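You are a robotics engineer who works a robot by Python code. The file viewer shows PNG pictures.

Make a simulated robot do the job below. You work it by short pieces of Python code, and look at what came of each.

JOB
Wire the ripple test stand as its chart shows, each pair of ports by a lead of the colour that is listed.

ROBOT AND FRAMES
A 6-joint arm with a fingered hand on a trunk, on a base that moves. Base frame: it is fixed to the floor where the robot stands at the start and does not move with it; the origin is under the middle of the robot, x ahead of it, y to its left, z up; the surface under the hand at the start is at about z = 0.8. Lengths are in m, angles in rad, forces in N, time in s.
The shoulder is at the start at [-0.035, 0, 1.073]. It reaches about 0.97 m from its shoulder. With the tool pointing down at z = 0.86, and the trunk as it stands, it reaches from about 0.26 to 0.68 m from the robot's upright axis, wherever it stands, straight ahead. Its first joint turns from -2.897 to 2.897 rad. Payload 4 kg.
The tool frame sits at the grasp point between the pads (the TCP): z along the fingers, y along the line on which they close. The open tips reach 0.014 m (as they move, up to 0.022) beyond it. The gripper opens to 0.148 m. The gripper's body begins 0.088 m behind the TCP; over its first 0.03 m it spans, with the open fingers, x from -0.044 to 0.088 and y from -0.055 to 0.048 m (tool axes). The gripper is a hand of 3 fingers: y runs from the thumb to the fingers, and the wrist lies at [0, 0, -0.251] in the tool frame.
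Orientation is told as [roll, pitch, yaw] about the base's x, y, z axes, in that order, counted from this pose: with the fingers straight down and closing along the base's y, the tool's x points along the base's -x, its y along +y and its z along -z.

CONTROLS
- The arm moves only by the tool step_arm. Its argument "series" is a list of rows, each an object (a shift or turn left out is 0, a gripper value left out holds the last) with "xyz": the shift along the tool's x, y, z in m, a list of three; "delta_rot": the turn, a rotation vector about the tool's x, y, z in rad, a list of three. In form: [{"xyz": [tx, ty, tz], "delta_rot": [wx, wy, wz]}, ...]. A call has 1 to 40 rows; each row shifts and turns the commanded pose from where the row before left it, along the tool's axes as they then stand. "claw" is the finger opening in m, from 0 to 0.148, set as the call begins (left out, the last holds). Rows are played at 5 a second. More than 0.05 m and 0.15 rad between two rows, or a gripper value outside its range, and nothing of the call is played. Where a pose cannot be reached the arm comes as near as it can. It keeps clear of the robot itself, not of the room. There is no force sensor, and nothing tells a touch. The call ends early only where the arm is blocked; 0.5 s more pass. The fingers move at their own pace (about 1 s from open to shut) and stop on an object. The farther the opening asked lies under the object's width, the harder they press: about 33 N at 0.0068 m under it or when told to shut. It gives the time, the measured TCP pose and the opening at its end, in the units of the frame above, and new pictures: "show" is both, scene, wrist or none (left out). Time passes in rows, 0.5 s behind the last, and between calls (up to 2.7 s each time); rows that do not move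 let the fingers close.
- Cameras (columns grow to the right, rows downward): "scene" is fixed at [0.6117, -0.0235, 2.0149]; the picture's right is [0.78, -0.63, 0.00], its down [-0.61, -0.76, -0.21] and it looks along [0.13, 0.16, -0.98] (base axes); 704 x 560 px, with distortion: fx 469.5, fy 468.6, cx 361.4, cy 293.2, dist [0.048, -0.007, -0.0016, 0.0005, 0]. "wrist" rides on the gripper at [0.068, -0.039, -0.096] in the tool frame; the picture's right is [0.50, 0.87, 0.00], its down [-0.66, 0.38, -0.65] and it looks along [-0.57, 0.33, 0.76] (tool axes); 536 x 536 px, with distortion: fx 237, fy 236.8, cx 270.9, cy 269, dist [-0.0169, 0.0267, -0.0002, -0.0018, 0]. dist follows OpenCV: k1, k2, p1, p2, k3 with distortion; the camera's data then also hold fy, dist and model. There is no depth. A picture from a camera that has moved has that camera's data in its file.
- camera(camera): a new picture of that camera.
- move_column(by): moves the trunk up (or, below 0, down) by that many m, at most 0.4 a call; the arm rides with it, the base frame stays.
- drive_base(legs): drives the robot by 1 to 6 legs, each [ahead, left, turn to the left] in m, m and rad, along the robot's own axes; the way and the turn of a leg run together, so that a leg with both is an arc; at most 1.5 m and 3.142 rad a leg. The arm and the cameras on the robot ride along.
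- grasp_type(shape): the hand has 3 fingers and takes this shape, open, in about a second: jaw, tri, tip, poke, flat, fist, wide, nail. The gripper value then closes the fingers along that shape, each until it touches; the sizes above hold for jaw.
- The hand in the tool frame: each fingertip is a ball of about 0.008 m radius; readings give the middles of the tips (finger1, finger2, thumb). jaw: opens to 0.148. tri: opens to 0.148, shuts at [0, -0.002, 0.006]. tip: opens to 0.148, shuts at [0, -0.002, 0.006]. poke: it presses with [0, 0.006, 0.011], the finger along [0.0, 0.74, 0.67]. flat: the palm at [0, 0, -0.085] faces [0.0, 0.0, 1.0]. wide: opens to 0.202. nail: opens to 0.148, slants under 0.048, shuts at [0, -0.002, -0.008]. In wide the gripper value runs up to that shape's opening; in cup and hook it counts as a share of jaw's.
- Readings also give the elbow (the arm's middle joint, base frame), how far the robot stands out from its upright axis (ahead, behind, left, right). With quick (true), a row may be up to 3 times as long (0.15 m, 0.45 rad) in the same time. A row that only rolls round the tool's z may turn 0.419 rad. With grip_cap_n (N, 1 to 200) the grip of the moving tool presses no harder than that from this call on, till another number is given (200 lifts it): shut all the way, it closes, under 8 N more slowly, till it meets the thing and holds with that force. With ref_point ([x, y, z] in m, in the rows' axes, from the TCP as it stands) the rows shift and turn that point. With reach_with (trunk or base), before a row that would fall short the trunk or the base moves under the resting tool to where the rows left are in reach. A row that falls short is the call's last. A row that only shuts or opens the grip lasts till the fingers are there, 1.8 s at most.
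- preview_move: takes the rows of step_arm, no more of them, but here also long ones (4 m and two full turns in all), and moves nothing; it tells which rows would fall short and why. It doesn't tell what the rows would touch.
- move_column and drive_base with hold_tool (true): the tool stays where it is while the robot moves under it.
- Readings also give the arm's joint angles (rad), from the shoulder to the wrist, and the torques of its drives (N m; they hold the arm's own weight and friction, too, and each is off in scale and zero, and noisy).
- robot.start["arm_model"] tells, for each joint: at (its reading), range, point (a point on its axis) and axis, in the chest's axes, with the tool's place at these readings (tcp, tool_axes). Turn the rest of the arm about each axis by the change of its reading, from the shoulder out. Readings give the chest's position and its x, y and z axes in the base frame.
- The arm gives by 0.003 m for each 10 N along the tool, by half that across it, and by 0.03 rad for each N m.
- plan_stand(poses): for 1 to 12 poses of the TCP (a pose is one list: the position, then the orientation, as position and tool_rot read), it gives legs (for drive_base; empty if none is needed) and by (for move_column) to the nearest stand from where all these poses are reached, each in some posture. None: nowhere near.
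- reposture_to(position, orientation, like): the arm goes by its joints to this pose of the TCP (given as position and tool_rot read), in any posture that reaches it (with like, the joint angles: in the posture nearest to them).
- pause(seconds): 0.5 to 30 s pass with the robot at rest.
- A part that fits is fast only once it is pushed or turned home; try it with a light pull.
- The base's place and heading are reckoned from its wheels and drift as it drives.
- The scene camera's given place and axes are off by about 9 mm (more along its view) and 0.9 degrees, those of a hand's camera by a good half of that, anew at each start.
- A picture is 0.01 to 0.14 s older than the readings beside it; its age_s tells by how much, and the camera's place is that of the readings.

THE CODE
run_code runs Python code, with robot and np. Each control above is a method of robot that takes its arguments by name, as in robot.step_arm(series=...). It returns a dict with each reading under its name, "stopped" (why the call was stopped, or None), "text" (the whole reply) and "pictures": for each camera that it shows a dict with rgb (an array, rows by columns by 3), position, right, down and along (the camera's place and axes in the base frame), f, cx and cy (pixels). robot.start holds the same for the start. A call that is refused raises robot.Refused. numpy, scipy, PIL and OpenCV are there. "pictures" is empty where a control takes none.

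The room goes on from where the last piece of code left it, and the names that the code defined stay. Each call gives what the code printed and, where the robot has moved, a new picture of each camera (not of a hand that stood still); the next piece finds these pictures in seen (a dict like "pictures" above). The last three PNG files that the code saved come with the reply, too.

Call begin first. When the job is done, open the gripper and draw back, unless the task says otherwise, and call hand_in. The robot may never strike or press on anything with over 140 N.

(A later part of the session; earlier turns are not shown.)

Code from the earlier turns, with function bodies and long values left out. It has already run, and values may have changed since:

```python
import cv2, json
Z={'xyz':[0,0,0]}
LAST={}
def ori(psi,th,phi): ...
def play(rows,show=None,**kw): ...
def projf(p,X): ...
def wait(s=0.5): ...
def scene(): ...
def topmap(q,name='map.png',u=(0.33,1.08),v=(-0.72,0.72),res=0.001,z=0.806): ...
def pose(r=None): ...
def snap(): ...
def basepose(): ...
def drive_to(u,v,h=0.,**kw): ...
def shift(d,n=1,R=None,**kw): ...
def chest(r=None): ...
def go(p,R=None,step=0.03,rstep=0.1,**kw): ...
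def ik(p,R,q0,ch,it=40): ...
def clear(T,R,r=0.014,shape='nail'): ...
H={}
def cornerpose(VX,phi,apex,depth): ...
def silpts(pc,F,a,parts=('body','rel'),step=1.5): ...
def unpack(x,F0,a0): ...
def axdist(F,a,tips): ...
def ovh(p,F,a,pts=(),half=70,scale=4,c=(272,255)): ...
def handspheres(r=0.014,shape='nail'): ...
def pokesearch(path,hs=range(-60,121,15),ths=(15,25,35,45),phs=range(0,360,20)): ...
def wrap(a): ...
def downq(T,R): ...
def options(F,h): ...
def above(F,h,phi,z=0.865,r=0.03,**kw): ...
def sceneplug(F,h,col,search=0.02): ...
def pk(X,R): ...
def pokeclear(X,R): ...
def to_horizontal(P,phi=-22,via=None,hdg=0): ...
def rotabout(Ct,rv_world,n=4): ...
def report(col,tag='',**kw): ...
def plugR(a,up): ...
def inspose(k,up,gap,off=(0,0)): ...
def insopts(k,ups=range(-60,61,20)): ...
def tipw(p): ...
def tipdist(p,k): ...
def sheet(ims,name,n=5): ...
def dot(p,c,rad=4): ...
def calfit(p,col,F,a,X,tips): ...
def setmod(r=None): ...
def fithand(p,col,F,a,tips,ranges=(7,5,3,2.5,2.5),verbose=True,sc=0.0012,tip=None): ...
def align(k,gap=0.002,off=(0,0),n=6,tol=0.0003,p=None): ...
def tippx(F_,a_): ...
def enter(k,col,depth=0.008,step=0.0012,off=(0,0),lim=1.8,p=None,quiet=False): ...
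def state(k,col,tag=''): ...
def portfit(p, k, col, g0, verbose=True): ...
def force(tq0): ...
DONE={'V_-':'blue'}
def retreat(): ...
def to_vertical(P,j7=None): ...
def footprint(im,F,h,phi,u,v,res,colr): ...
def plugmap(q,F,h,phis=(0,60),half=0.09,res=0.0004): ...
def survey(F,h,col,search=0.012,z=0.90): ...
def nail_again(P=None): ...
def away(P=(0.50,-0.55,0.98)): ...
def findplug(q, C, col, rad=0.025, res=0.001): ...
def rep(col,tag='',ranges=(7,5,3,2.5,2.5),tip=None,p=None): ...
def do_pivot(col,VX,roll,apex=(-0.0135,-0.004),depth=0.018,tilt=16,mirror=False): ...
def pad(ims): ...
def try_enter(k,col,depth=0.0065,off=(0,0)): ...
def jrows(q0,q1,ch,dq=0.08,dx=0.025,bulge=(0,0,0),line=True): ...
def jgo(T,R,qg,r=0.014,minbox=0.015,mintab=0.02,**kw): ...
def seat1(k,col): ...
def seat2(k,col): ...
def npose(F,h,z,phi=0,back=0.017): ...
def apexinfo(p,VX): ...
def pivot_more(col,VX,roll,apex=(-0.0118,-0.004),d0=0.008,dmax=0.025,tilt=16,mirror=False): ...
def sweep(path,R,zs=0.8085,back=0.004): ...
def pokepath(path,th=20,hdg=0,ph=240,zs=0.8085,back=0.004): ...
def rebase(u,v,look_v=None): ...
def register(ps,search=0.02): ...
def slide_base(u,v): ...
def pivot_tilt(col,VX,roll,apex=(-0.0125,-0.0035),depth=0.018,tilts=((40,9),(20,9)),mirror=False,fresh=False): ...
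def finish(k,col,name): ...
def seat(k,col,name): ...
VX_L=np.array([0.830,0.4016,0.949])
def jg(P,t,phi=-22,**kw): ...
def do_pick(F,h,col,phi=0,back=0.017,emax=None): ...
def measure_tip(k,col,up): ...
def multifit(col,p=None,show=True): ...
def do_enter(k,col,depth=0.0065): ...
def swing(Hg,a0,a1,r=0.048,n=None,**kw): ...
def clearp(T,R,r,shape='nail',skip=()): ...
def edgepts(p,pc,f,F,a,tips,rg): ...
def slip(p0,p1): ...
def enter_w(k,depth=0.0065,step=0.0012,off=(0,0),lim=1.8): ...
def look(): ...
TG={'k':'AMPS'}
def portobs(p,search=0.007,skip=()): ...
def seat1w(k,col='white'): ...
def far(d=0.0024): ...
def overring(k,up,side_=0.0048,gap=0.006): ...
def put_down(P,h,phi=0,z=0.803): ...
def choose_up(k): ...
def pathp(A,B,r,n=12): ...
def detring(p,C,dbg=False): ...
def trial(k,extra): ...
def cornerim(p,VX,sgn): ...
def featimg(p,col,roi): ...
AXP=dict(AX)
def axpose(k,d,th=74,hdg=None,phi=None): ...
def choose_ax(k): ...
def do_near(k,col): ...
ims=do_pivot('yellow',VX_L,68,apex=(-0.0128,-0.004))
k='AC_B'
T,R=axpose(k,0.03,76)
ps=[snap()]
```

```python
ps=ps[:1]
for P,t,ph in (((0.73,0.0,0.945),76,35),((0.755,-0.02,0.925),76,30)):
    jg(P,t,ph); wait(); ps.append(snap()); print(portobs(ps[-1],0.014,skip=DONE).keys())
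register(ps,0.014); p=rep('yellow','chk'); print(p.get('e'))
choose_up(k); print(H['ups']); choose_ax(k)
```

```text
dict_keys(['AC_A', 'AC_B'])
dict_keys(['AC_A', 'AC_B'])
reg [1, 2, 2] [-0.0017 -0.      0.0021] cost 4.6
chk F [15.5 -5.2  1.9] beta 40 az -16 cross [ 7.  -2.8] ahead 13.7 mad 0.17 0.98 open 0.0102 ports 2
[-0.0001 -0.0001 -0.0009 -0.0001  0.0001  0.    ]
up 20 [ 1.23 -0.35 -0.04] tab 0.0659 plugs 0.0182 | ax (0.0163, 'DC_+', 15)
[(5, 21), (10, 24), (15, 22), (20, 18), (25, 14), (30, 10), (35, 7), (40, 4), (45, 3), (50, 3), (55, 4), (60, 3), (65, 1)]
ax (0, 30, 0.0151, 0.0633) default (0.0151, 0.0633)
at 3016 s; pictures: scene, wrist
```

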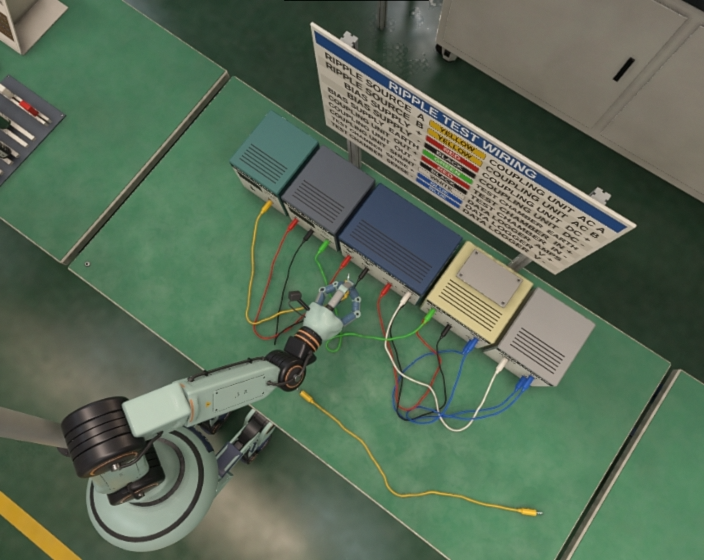

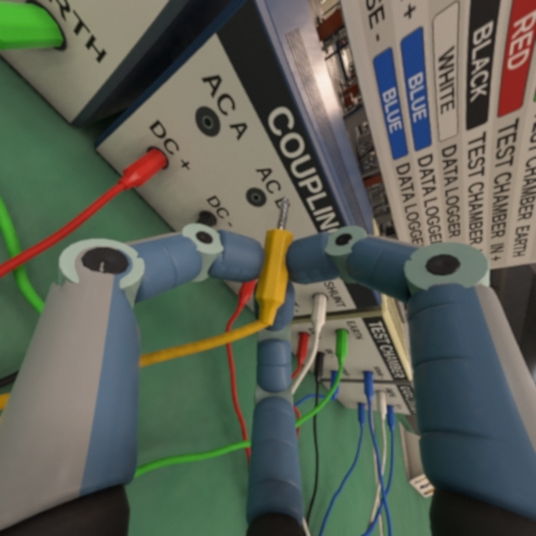

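```python
TG['k']=k; ims=do_near(k,'yellow'); ims+=try_enter(k,'yellow'); sheet(ims,'ina.png',6); print(H['depth'])
```

```text
up 20 [ 1.23 -0.35 -0.04] tab 0.0659 plugs 0.0182 | ax (0.0163, 'DC_+', 15)
near F [16.1 -6.   1.1] beta 44 az -18 cross [ 7.2 -3.1] ahead 13.4 mad 0.17 0.85 open 0.0101 ports 2
glint-model [-0.2  1.2] strength 7.5 True
tip F [14.6 -5.4  2.9] beta 36 az -17 cross [ 6.6 -2.9] ahead 14.1 mad 0.21 1.0 open 0.0106 ports 2
re-aim 7.891659222969361
[(-1, 1.6), (0, 1.4), (1, 1.1), (2, 1.2), (3, 1.4), (4, 1.6), (5, 1.8), (6, 2.1)]
aligned 4 [-2.  -0.4 -0.4] ang [-0.1 -0.1] ports ['AC_A', 'AC_B']
enter ok at [ 6.9  0.2 -0.2] steps 7
0.006917070235514466
at 3033 s; pictures: scene, wrist, ina.png
```

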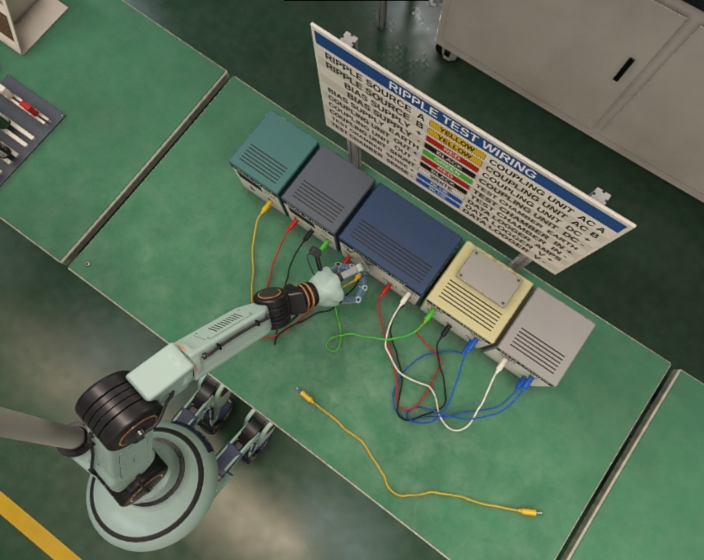

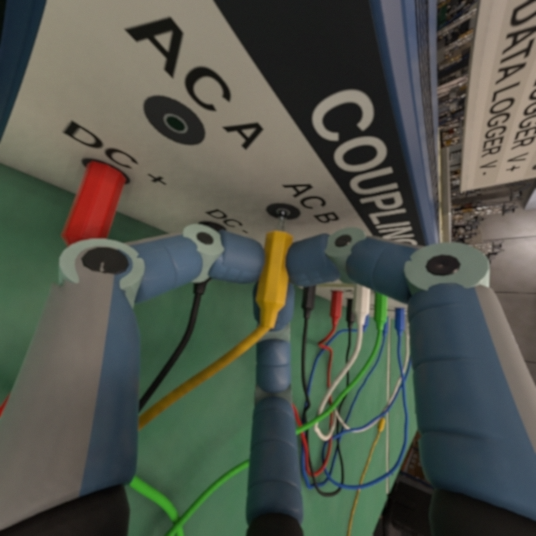

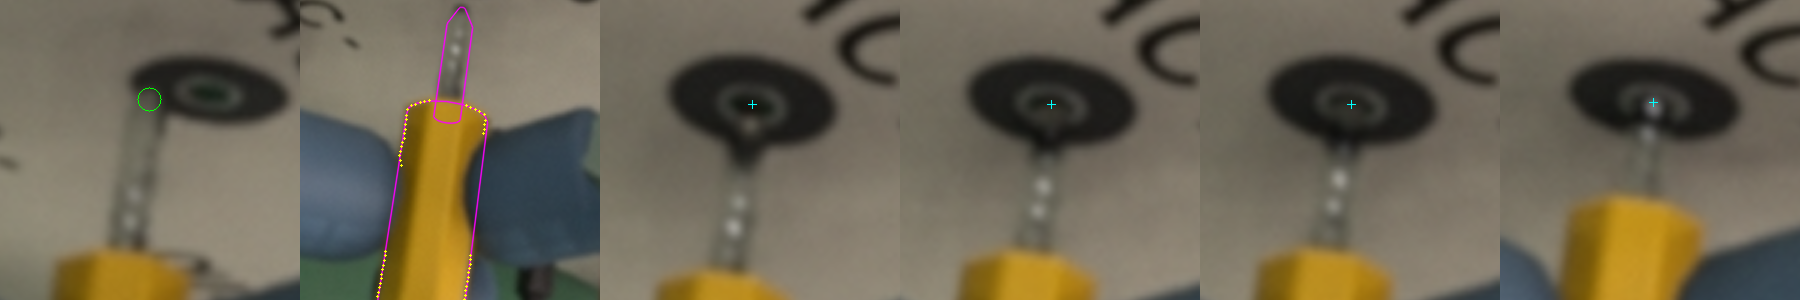

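```python
TG['k']=None; seat(k,'yellow','in'); AXP.update(hdg=0,phi=30)
```

```text
gap,clr [(12.3, 9.5), (10.4, 7.5), (7.7, 4.8), (6.6, 3.8)]
AC_B gap 6.4 lean [0.4 0.8] n 129 / 129 mad 0.33 ports 2
push (moved,F) [(1.2, 6), (0.7, 10), (2.6, 11), (3.0, 16), (3.9, 17), (7.2, 14), (7.6, 21)] g0 6.4 clr 0.0069
pull 5.2 [-3.7  1.   1.4]
at 3053 s; pictures: scene, wrist, inb.png
```

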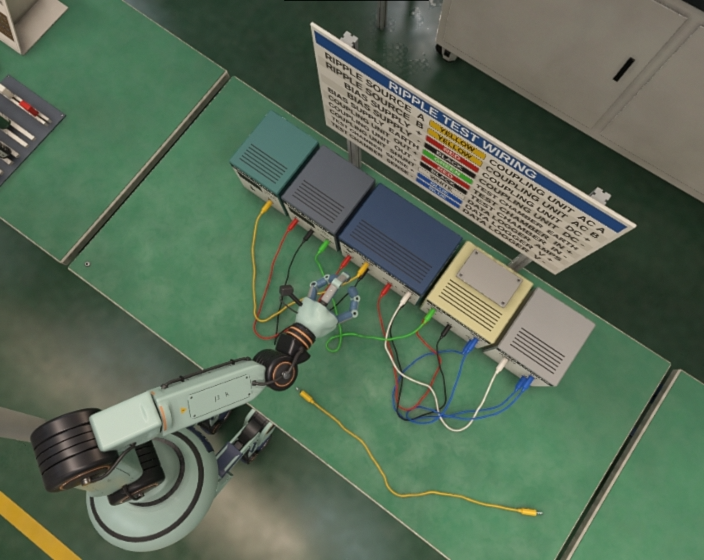

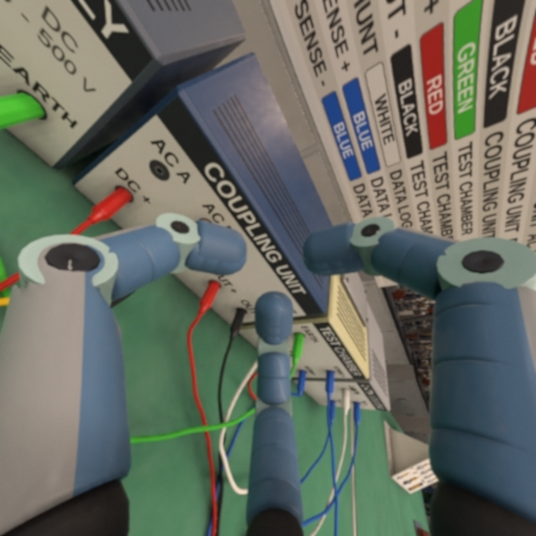

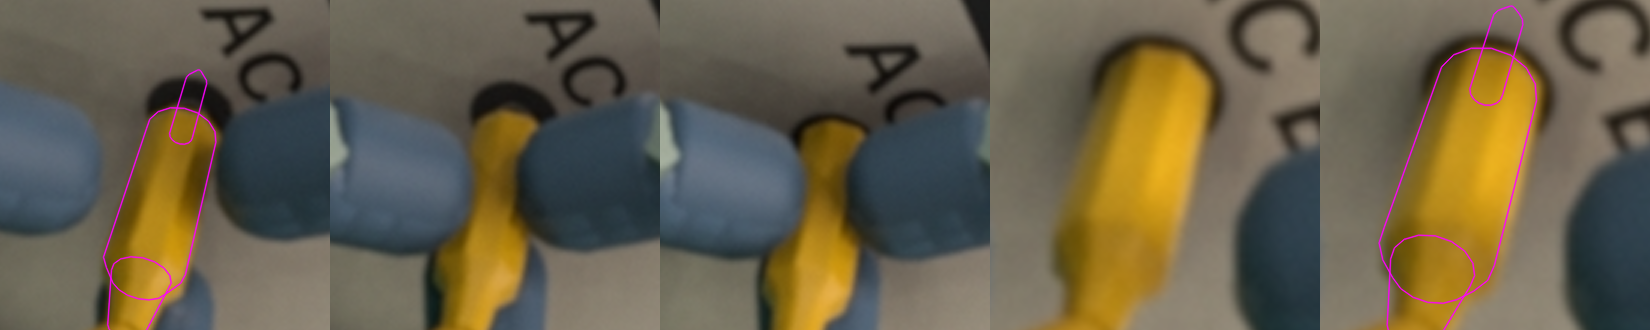

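```python
to_vertical([0.66,0.22,1.0])
go([0.62,0.42,1.0],pose()[1],0.03)
q=scene(); topmap(q,'map.png',u=(0.36,0.86),v=(-0.78,0.62),res=0.0012)
FA,hA=findplug(q,(0.483,-0.078),'yellow',0.015); options(FA,hA)
```

```text
found [ 0.4832 -0.0626  0.805 ] 87 0.09
0 clear 0.2934 44 J7 -0.67 J4 1.84 err 0.0
60 clear 0.2863 10 J7 -1.73 J4 1.86 err 0.0
180 clear 0.2863 16 J7 2.45 J4 1.86 err 0.0
240 clear 0.2391 42 J7 1.42 J4 1.84 err 0.0
at 3061 s; pictures: scene, wrist, map.png
```

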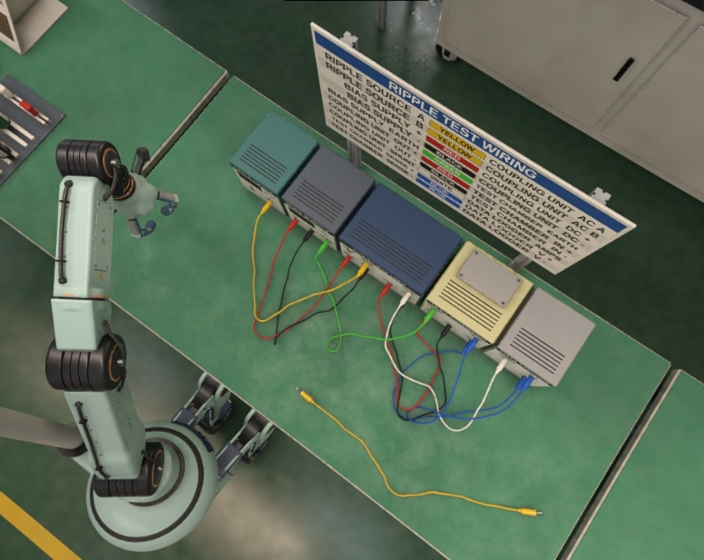

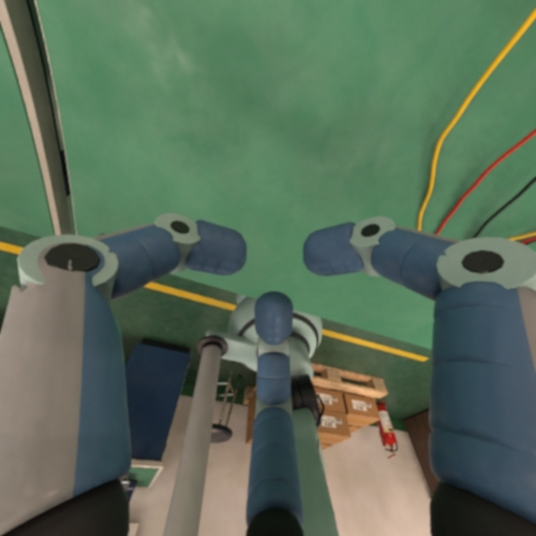

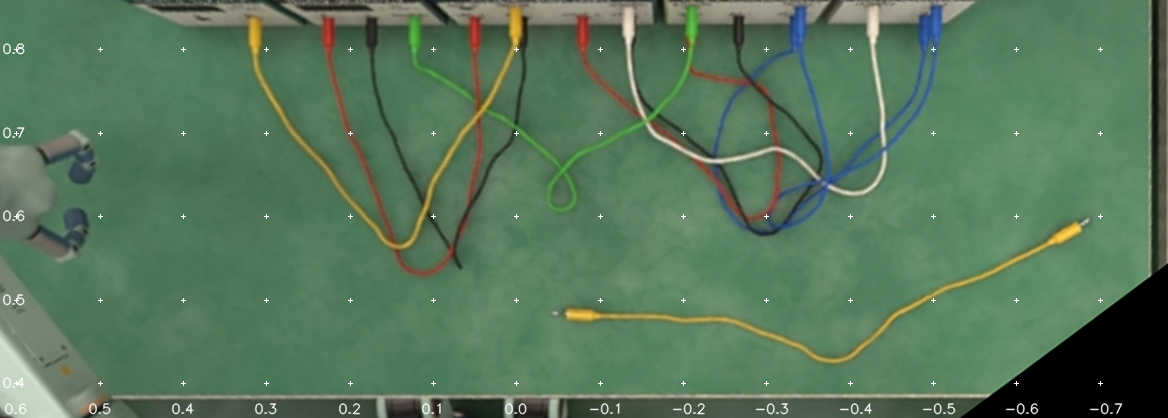

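```python
go([0.52,0.10,0.96],pose()[1],0.03)
o=do_pick(FA,hA,'yellow',0,emax=0.3); shift([0,0,0.02],2); p=rep('yellow','held'); o.append(ovh(p,H['Ft'],H['at'],half=55,scale=3,c=(277,255))); sheet(o,'pk.png',4)
```

```text
plug [ 0.4824 -0.0617  0.805 ] 86.6 res 0.062 moved [-0.0008  0.0009] ports 0 clear 0.2944
down [-0.0002  0.0007  0.0008] [ 0.0164 -0.0037 -0.0056]
held 0.0155 [[0.0109, 0.007, -0.009], [-0.0129, 0.0085, -0.0092], [0.0001, -0.0157, -0.009]]
held F [18.9 -2.5 -6.6] beta 89 az 2 cross [12.6 -2.7] ahead 6.3 mad 0.3 0.92 open 0.0154 ports 0
at 3075 s; pictures: scene, wrist, pk.png
```

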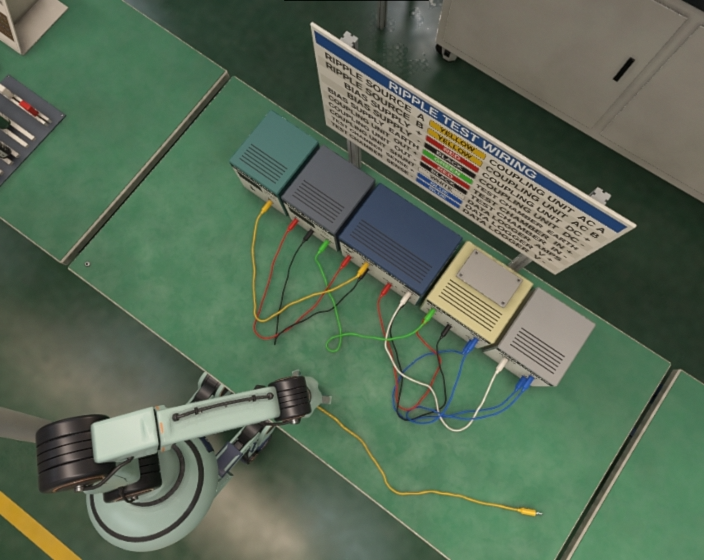

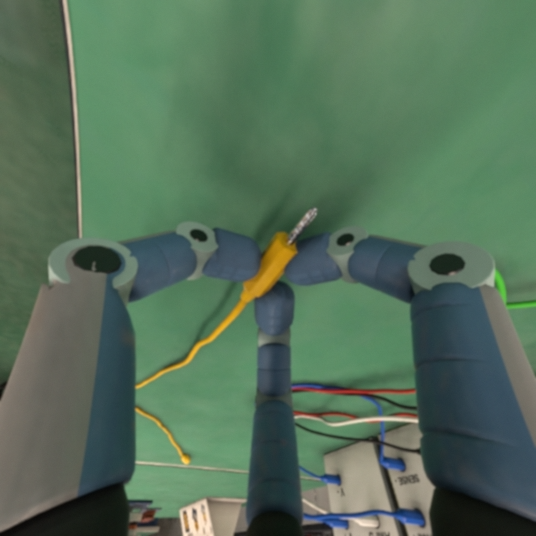

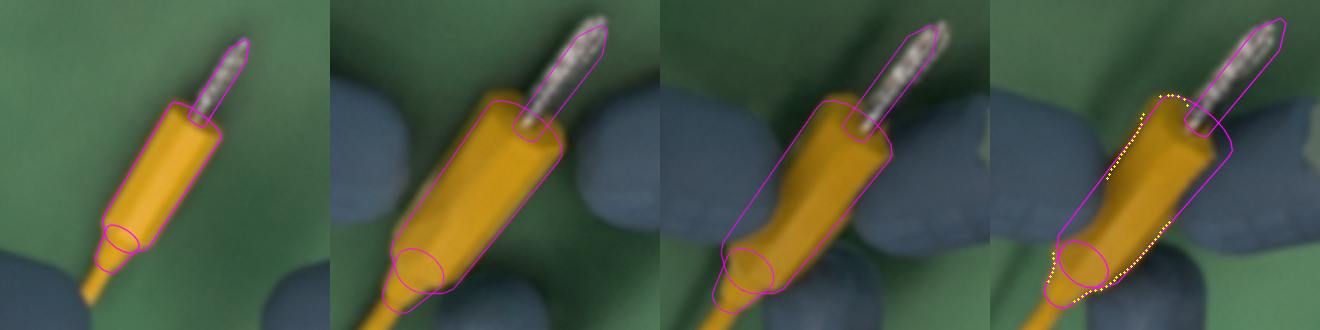

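```python
R=pose()[1]
go([0.472,0.15,0.842],R,0.02); go([0.478,0.46,0.842],R,0.02); print(LAST['opening'],LAST['joint angles'])
q=scene(); topmap(q,'map.png',u=(0.36,0.86),v=(-0.5,0.62),res=0.0012)
```

```text
0.015 [-0.827, 0.12, 0.0, 1.723, -0.195, 1.14, 0.949]
at 3082 s; pictures: scene, wrist, map.png
```

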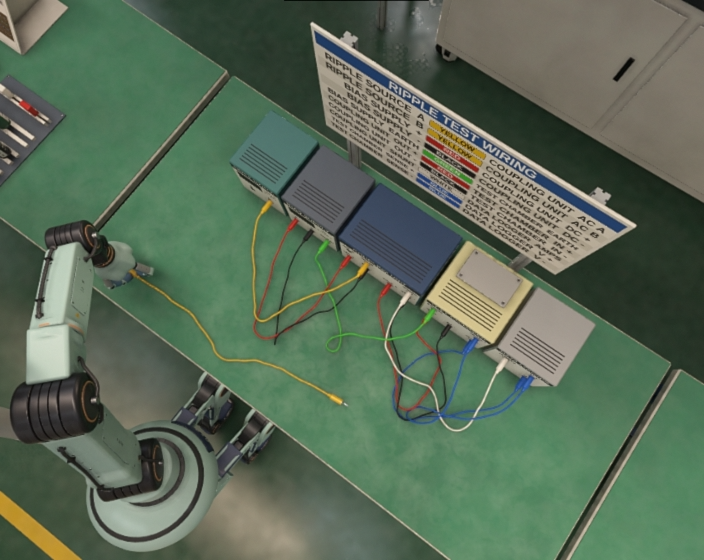

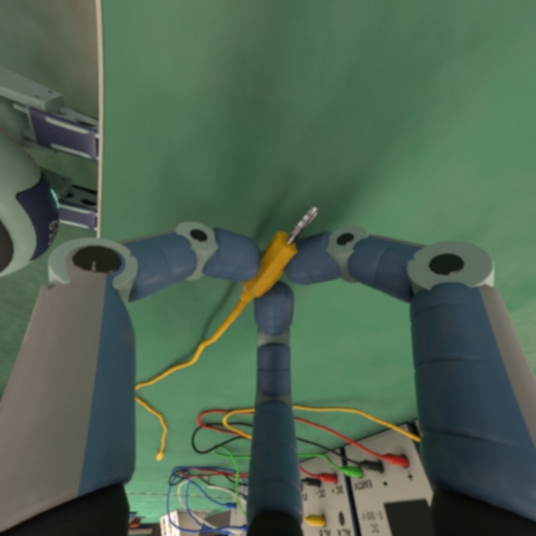

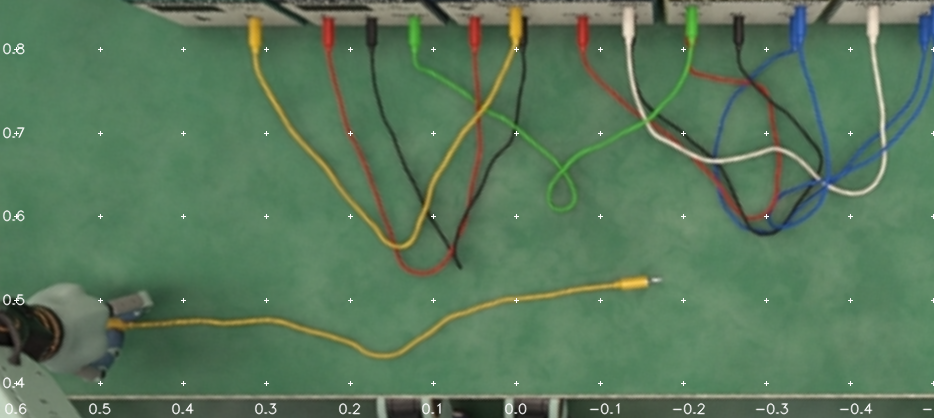

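```python
put_down((0.505,0.48),85)
q=scene(); FB,hB=findplug(q,(0.521,-0.142),'yellow',0.015); options(FB,hB); sheet([plugmap(q,FB,hB,phis=(0,))],'pm.png',2)
```

```text
found [ 0.5219 -0.1449  0.805 ] -83 0.1
0 clear 0.2416 42 J7 2.25 J4 1.66 err 0.0
60 clear 0.2023 42 J7 1.22 J4 1.64 err 0.0
180 clear 0.2578 44 J7 -0.88 J4 1.64 err 0.0
240 clear 0.2493 10 J7 -1.94 J4 1.66 err 0.0
at 3088 s; pictures: scene, wrist, pm.png
```

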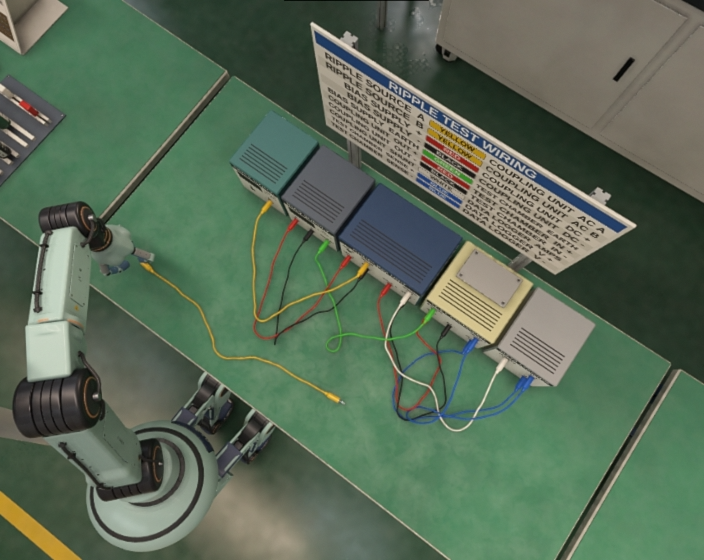

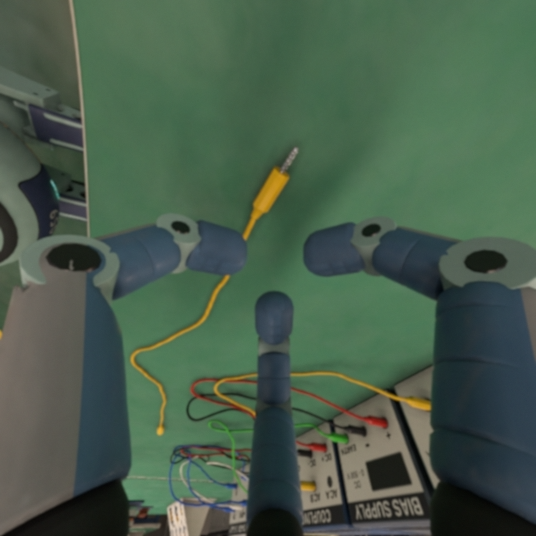

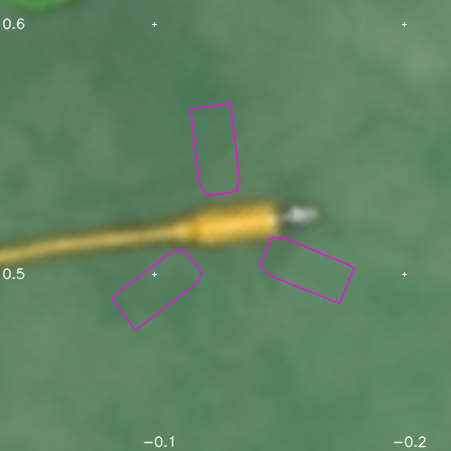

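```python
go([0.50,0.40,0.93],pose()[1],0.03)
o=do_pick(FB,hB,'yellow',0,emax=0.3); shift([0,0,0.03],3); p=rep('yellow','held'); o.append(ovh(p,H['Ft'],H['at'],half=55,scale=3,c=(277,255))); sheet(o,'pk.png',4)
```

```text
plug [ 0.519  -0.1482  0.805 ] -83.1 res 0.066 moved [-0.0029 -0.0034] ports 0 clear 0.2448
down [0.001  0.0012 0.0008] [ 0.0181 -0.0028 -0.0058]
held 0.0162 [[0.0122, 0.0079, -0.0089], [-0.0133, 0.0067, -0.0097], [-0.0001, -0.0169, -0.0083]]
held F [19.7 -4.  -7. ] beta 90 az 0 cross [14.9 -4. ] ahead 4.9 mad 0.33 1.0 open 0.0162 ports 0
at 3101 s; pictures: scene, wrist, pk.png
```

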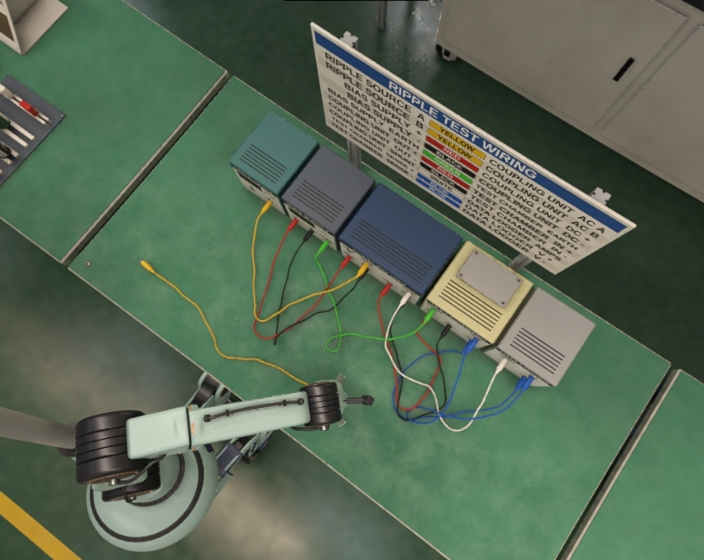

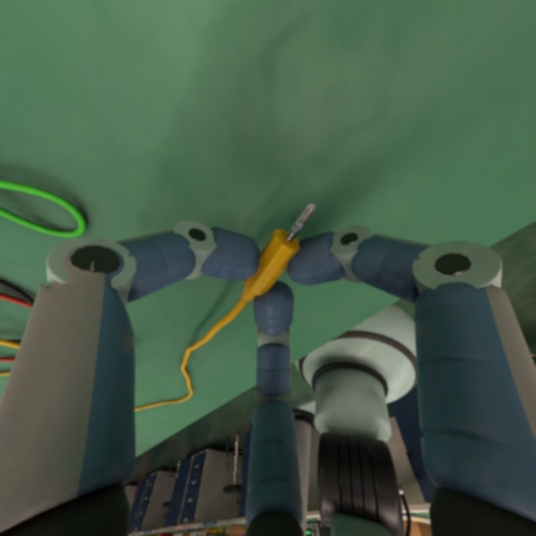

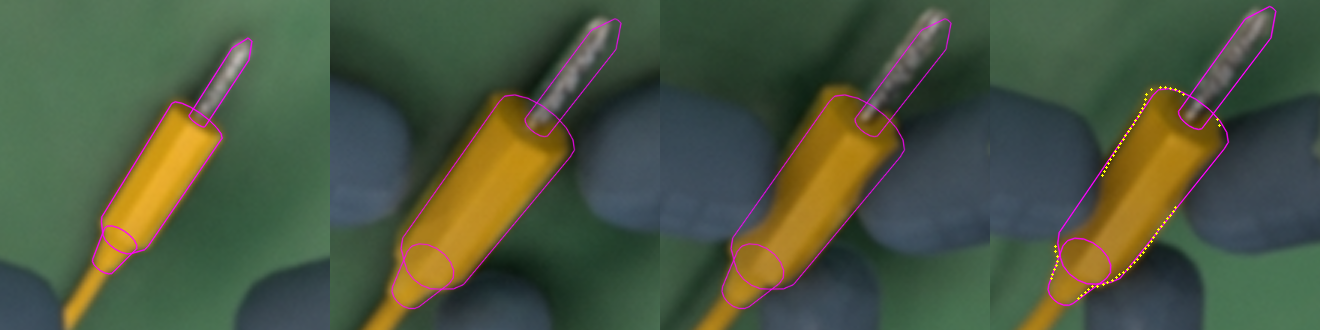

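```python
go([0.60,-0.02,1.03],ori(-40,0,0),0.02); go([0.65,0.20,1.06],ori(20,0,0),0.02); print(LAST['joint angles'])
to_horizontal([0.72,0.40,0.99],phi=68,via=[0.64,0.32,1.0])
p=rep('yellow','hor'); print(LAST['joint angles']); sheet([ovh(p,H['Ft'],H['at'],half=66,scale=3,c=(275,258))],'pk.png',4)
```

```text
[-0.134, 0.25, 0.0, 0.777, -0.031, 1.871, 1.333]
hor F [20.4 -3.5 -6.5] beta 89 az 0 cross [13.7 -3.5] ahead 6.7 mad 0.36 0.84 open 0.0171 ports 2
[-0.696, 0.127, 0.0, 2.021, 0.785, -1.052, -0.279]
at 3119 s; pictures: scene, wrist, pk.png
```

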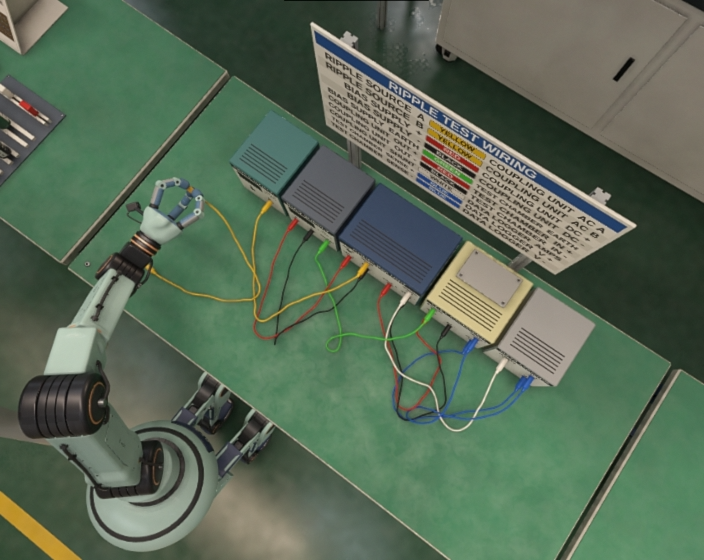

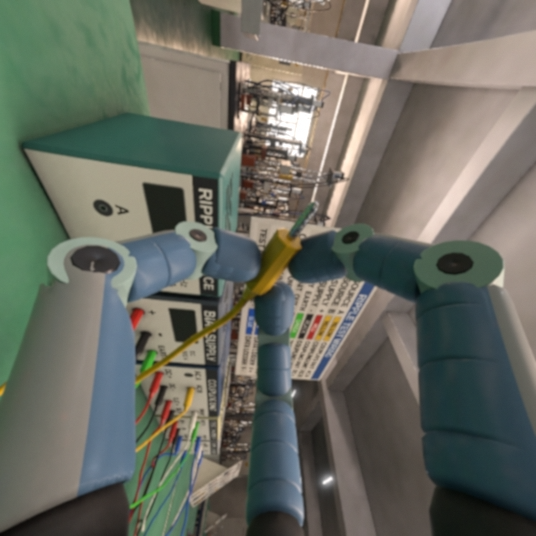

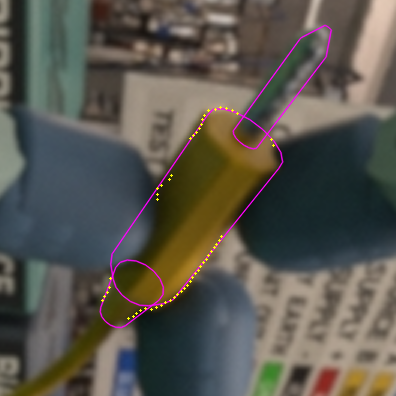

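```python
print(p.get('e'),p.get('obs'))
go(*cornerpose(VX_L,68,(-0.0128,-0.004),-0.035),0.02); p=look(); print(p['nport'],p.get('e'),p.get('obs'))
im=p['rgb'].copy(); uv=projf(p,VX_L)[0]; print(uv)
im=cv2.resize(im[170:350,170:350],None,fx=4,fy=4,interpolation=cv2.INTER_CUBIC)
for X in [VX_L+[0,0,-d] for d in np.arange(0,0.1,0.01)]+[VX_L+[d,0,0] for d in np.arange(0,0.1,0.01)]:
    uv=projf(p,X)[0]; cv2.circle(im,(int((uv[0]+0.5-170)*4),int((uv[1]+0.5-170)*4)),2,(255,0,255),-1)
sheet([im],'c.png',1)
```

```text
[ 0.0001  0.0001  0.0004  0.0001 -0.0002 -0.0002] {'RS_A': array([102.7571, 207.6797]), 'AC_A': array([188.1733, 374.5716])}
1 [ 0.0007  0.0002 -0.0007  0.0007 -0.      0.0006] {'AC_A': array([197.5601, 424.294 ])}
[255.8092 241.6542]
at 3121 s; pictures: scene, wrist, c.png
```

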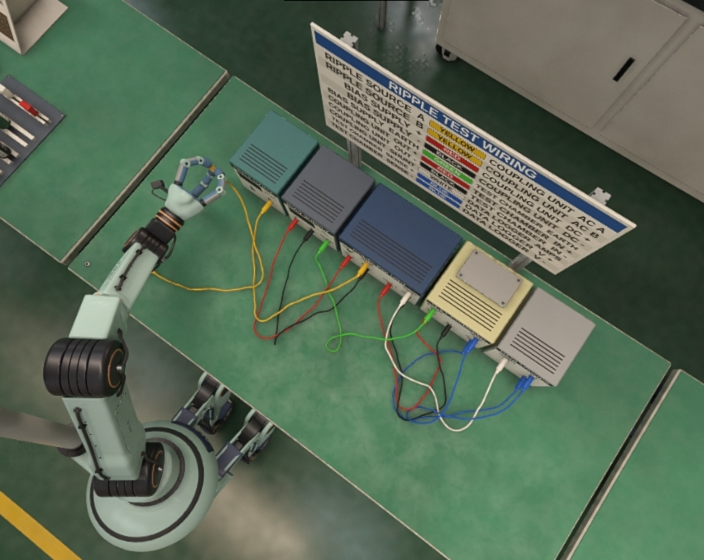

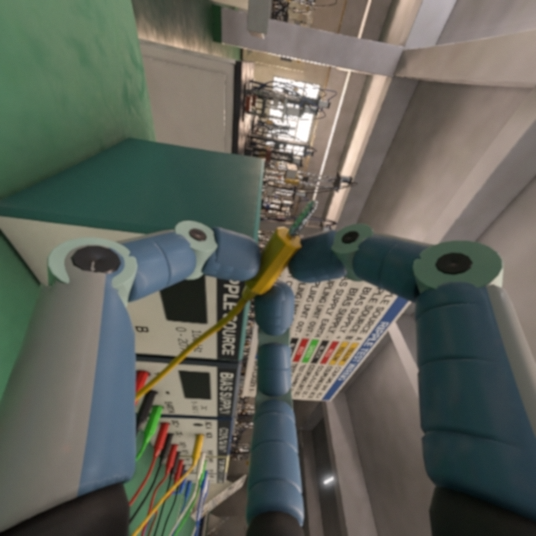

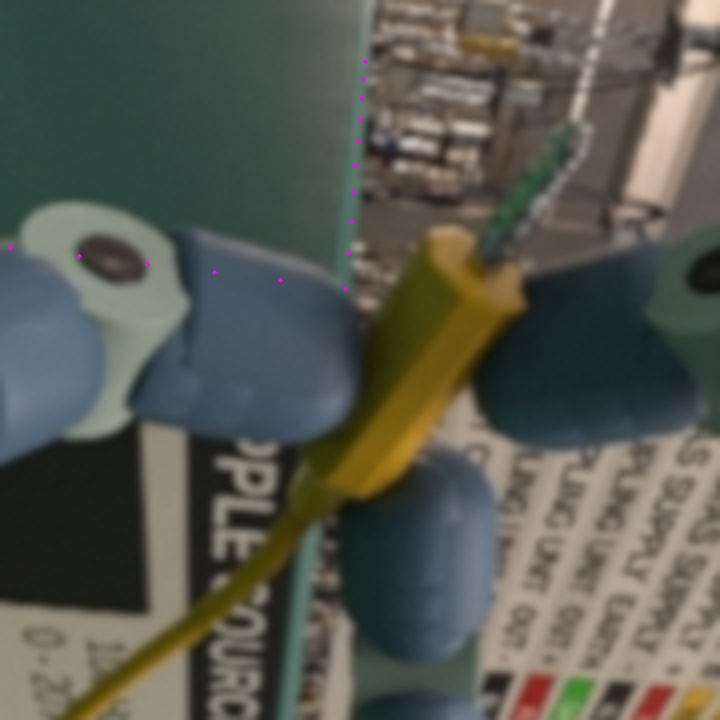

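```python
ims=do_pivot('yellow',VX_L,68,apex=(-0.012,-0.004)); sheet(ims,'piv.png',4); print(clear(*inspose('AC_A',20,0.0),0.013)[0])
```

```text
apex [-12.1  -4.3 -18.4]
piv1 F [17.7 -5.   1.6] beta 47 az -11 cross [ 7.1 -3. ] ahead 14.8 mad 0.26 0.96 open 0.0155 ports 1
piv2 F [17.6 -6.8  1.5] beta 46 az -16 cross [ 7.6 -3.9] ahead 14.4 mad 0.17 0.86 open 0.0142 ports 0
free F [17.6 -6.5  1.8] beta 47 az -15 cross [ 7.  -3.6] ahead 15.1 mad 0.18 0.88 open 0.0143 ports 0
0.0139
at 3132 s; pictures: scene, wrist, piv.png
```

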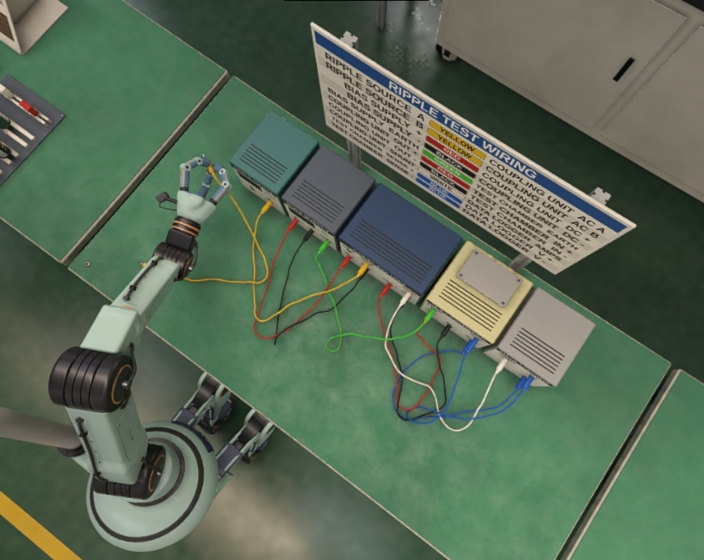

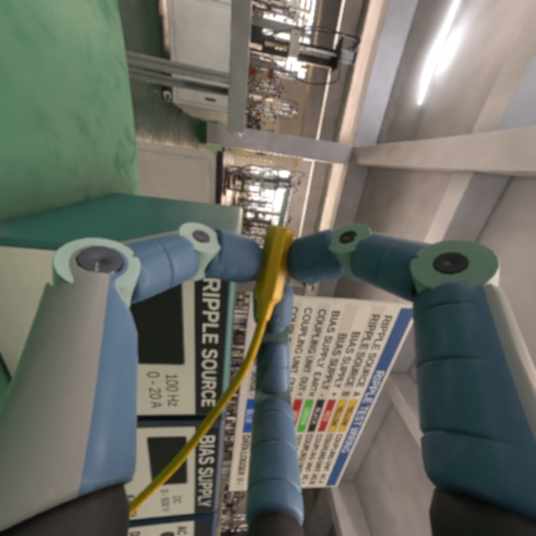

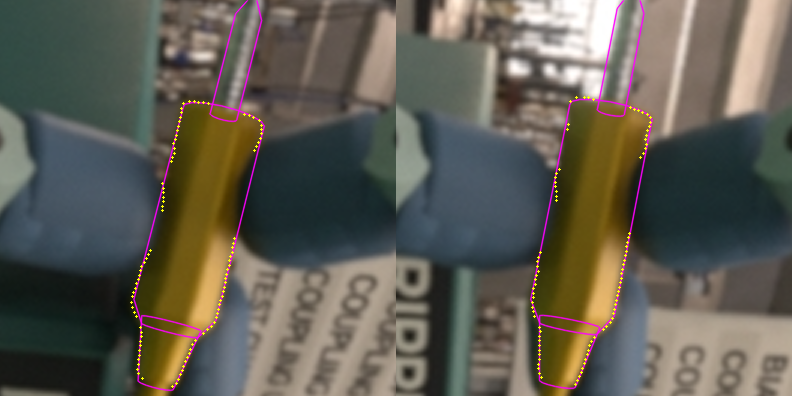

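```python
k='AC_A'; choose_up(k); print(H['ups']); choose_ax(k)
for up in (0,10,20): print(up,clearp(*inspose(k,up,-0.012),0.016),clear(*inspose(k,up,0.0),0.013))
```

```text
up 20 [ 1.63 -0.59 -0.41] tab 0.0651 plugs 0.018 | ax (0.0069, 'AC_B', 9)
[(5, 25), (10, 22), (15, 20), (20, 18), (25, 16), (30, 15), (35, 14), (40, 12), (45, 9), (50, 7), (55, 5), (60, 3), (65, 2)]
ax (0, 22, 0.0119, 0.0578) default (0.0069, 0.0633)
0 (0.0221, 'DC_+', 7) (np.float64(0.0139), 2, np.float64(0.0656), 8)
10 (0.0223, 'AC_B', 8) (np.float64(0.0139), 2, np.float64(0.0705), 8)
20 (0.018, 'AC_B', 8) (np.float64(0.0139), 2, np.float64(0.0651), 14)
at 3132 s; pictures: none, as the robot has not moved
```

```python
go([0.74,0.39,0.98],pose()[1],0.02); jg((0.73,0.24,0.98),82,40); jg((0.73,0.09,0.96),78,38)
TG['k']=k; ims=do_near(k,'yellow'); ims+=try_enter(k,'yellow'); sheet(ims,'ina.png',6); print(H['depth'])
```

```text
up 20 [ 1.63 -0.59 -0.41] tab 0.0651 plugs 0.018 | ax (0.0133, 'DC_-', 9)
near F [18.  -7.4  1.1] beta 47 az -19 cross [ 8.1 -3.9] ahead 14.2 mad 0.17 0.92 open 0.0123 ports 1
glint-model [0.9 3.4] strength 18.0 False
tip F [16.6 -7.   2.6] beta 44 az -19 cross [ 6.6 -3.5] ahead 15.4 mad 0.18 1.0 open 0.012 ports 1
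[(-1, 0.8), (0, 0.5), (1, 0.4), (2, 0.7), (3, 1.1), (4, 1.4), (5, 1.8), (6, 2.4)]
aligned 4 [-0.9 -0.8 -1.5] ang [-2.8 -2.4] ports ['AC_A']
resisted at [6.3 0.6 0.6] steps 7
0.006324979743499215
at 3153 s; pictures: scene, wrist, ina.png
```

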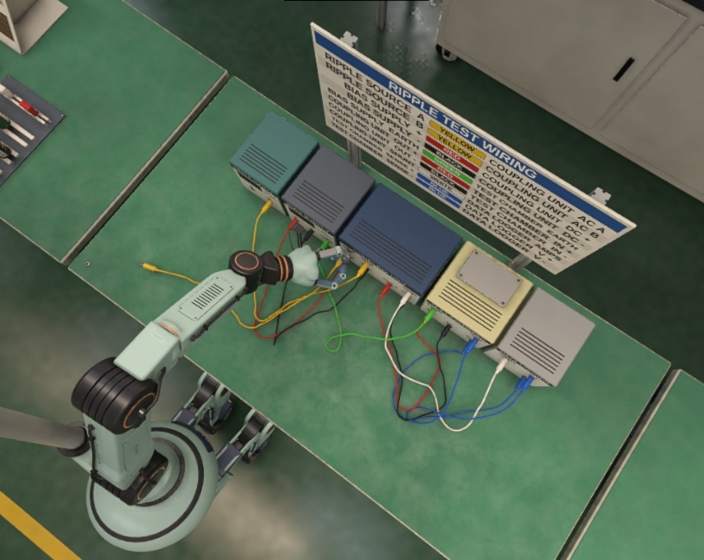

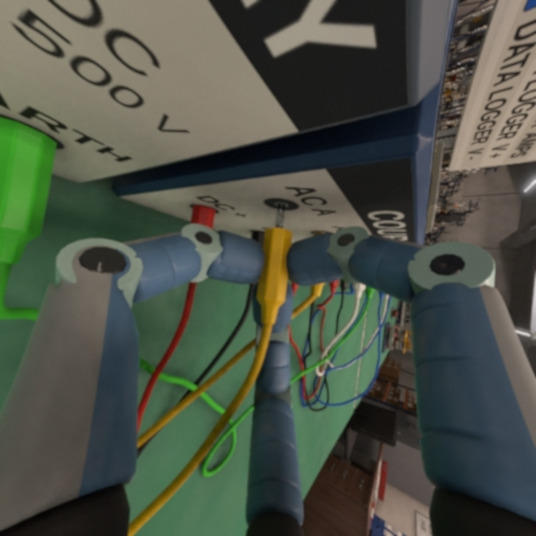

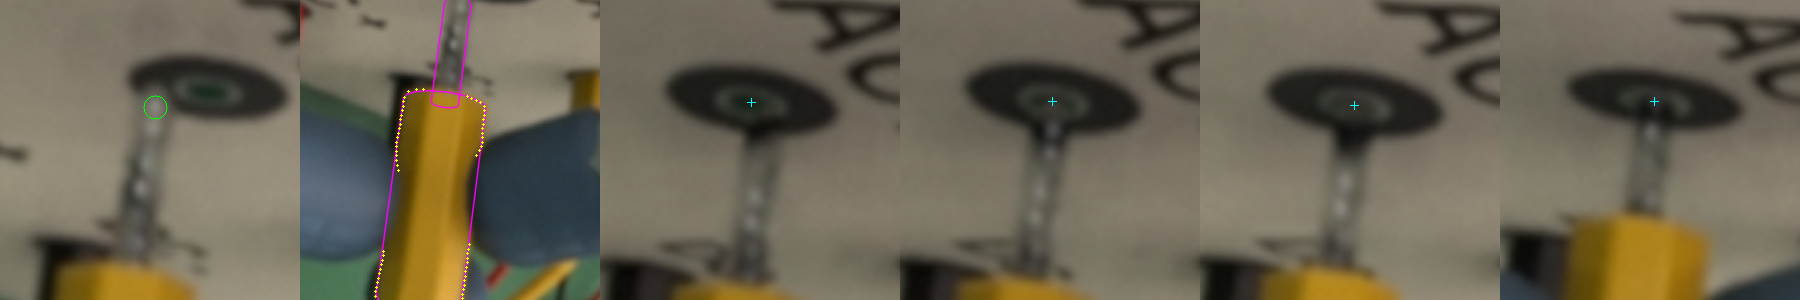

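```python
p=look(); print(p['position'], clear(p['T'],p['R'],0.011), clearp(p['T'],p['R'],0.011), AXP)
S=handspheres(0.011,'nail'); Y=p['T']+S[:,:3]@p['R'].T; d=0.83-Y[:,0]-S[:,3]; i=np.argsort(d)[:10]; print([(int(j),round(float(d[j]),4)) for j in i]); print(S[40:].round(3))
print(pathp((p['T']+[-0.003,0,0],p['R']),axpose(k,0.029,76),0.022))
```

```text
[0.7959 0.1306 0.9506] (np.float64(0.0099), 2, np.float64(0.0675), 14) (0.0229, 'BS_E', 16) {'hdg': 0, 'phi': 22}
[(2, 0.0099), (1, 0.0145), (3, 0.0151), (42, 0.0161), (14, 0.0179), (0, 0.0192), (13, 0.0199), (4, 0.0203), (12, 0.0218), (15, 0.0248)]
[[ 0.019 -0.033 -0.13   0.01 ]
 [ 0.033 -0.019 -0.13   0.01 ]
 [ 0.07  -0.04  -0.105  0.024]
 [ 0.     0.    -0.18   0.045]
 [ 0.     0.    -0.251  0.065]]
(0.0154, 'DC_-', 8)
at 3153 s; pictures: none, as the robot has not moved
```

```python
TG['k']=None; seat(k,'yellow','in'); AXP.update(hdg=0,phi=30)
```

```text
gap,clr [(12.7, 9.6), (11.7, 8.1), (9.5, 5.7), (7.8, 3.9), (6.2, 1.7)]
AC_A gap 6.2 lean [-1.2 -0.8] n 127 / 127 mad 0.33 ports 1
push (moved,F) [(-0.4, 4), (1.1, 11), (2.4, 12), (5.4, 11), (6.7, 8), (7.4, 15), (7.7, 20)] g0 6.2 clr 0.0064
pull 5.1 [-3.6  0.5 -1.2]
at 3177 s; pictures: scene, wrist, inb.png
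```

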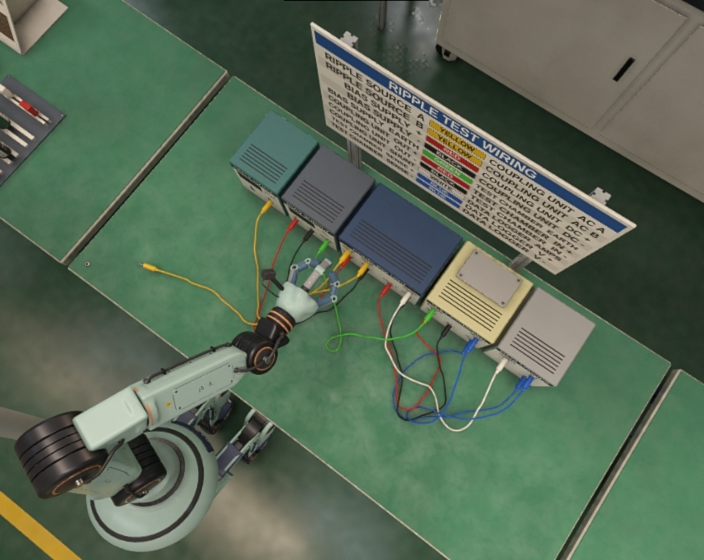

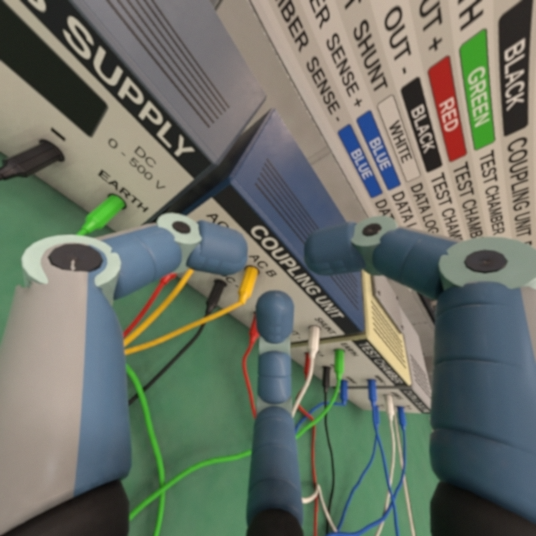

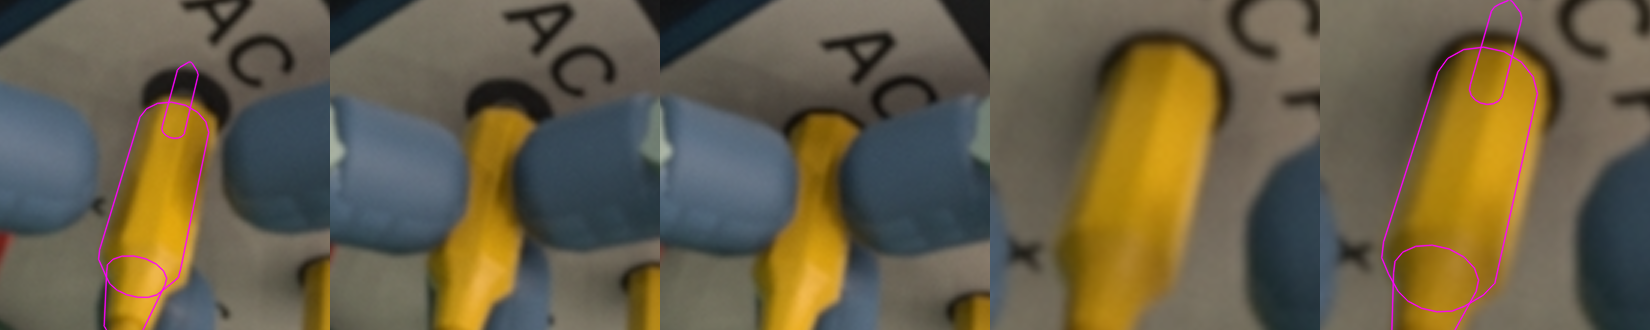

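```python
to_vertical([0.66,0.16,1.0])
drive_to(0.138,0.335); ps=[]
for P,h_ in (([0.66,0.29,0.94],5),([0.66,0.42,0.94],-5),([0.70,0.36,0.93],0)):
    P=np.array(P);R=ori(h_,12,150);q,e=downq(P,ori(h_,0,150));jgo(P,R,q,r=0.08,claw=0.148,minbox=0.005);wait();ps.append(snap())
register(ps,0.012);play([Z]*3,claw=0.03); print(basepose())
go([0.68,0.30,0.98],pose()[1],0.03)
q=scene(); topmap(q,'map.png',u=(0.36,0.86),v=(-0.1,0.65),res=0.001)
```

```text
drive None [ 0.136  0.335 -0.002]
reg [1, 1, 1] [ 0.0001 -0.0023 -0.0014] cost 0.5
(np.float64(0.13885010770262687), np.float64(0.3364713022655383), np.float64(-0.0025202798578040364))
at 3202 s; pictures: scene, wrist, map.png
```

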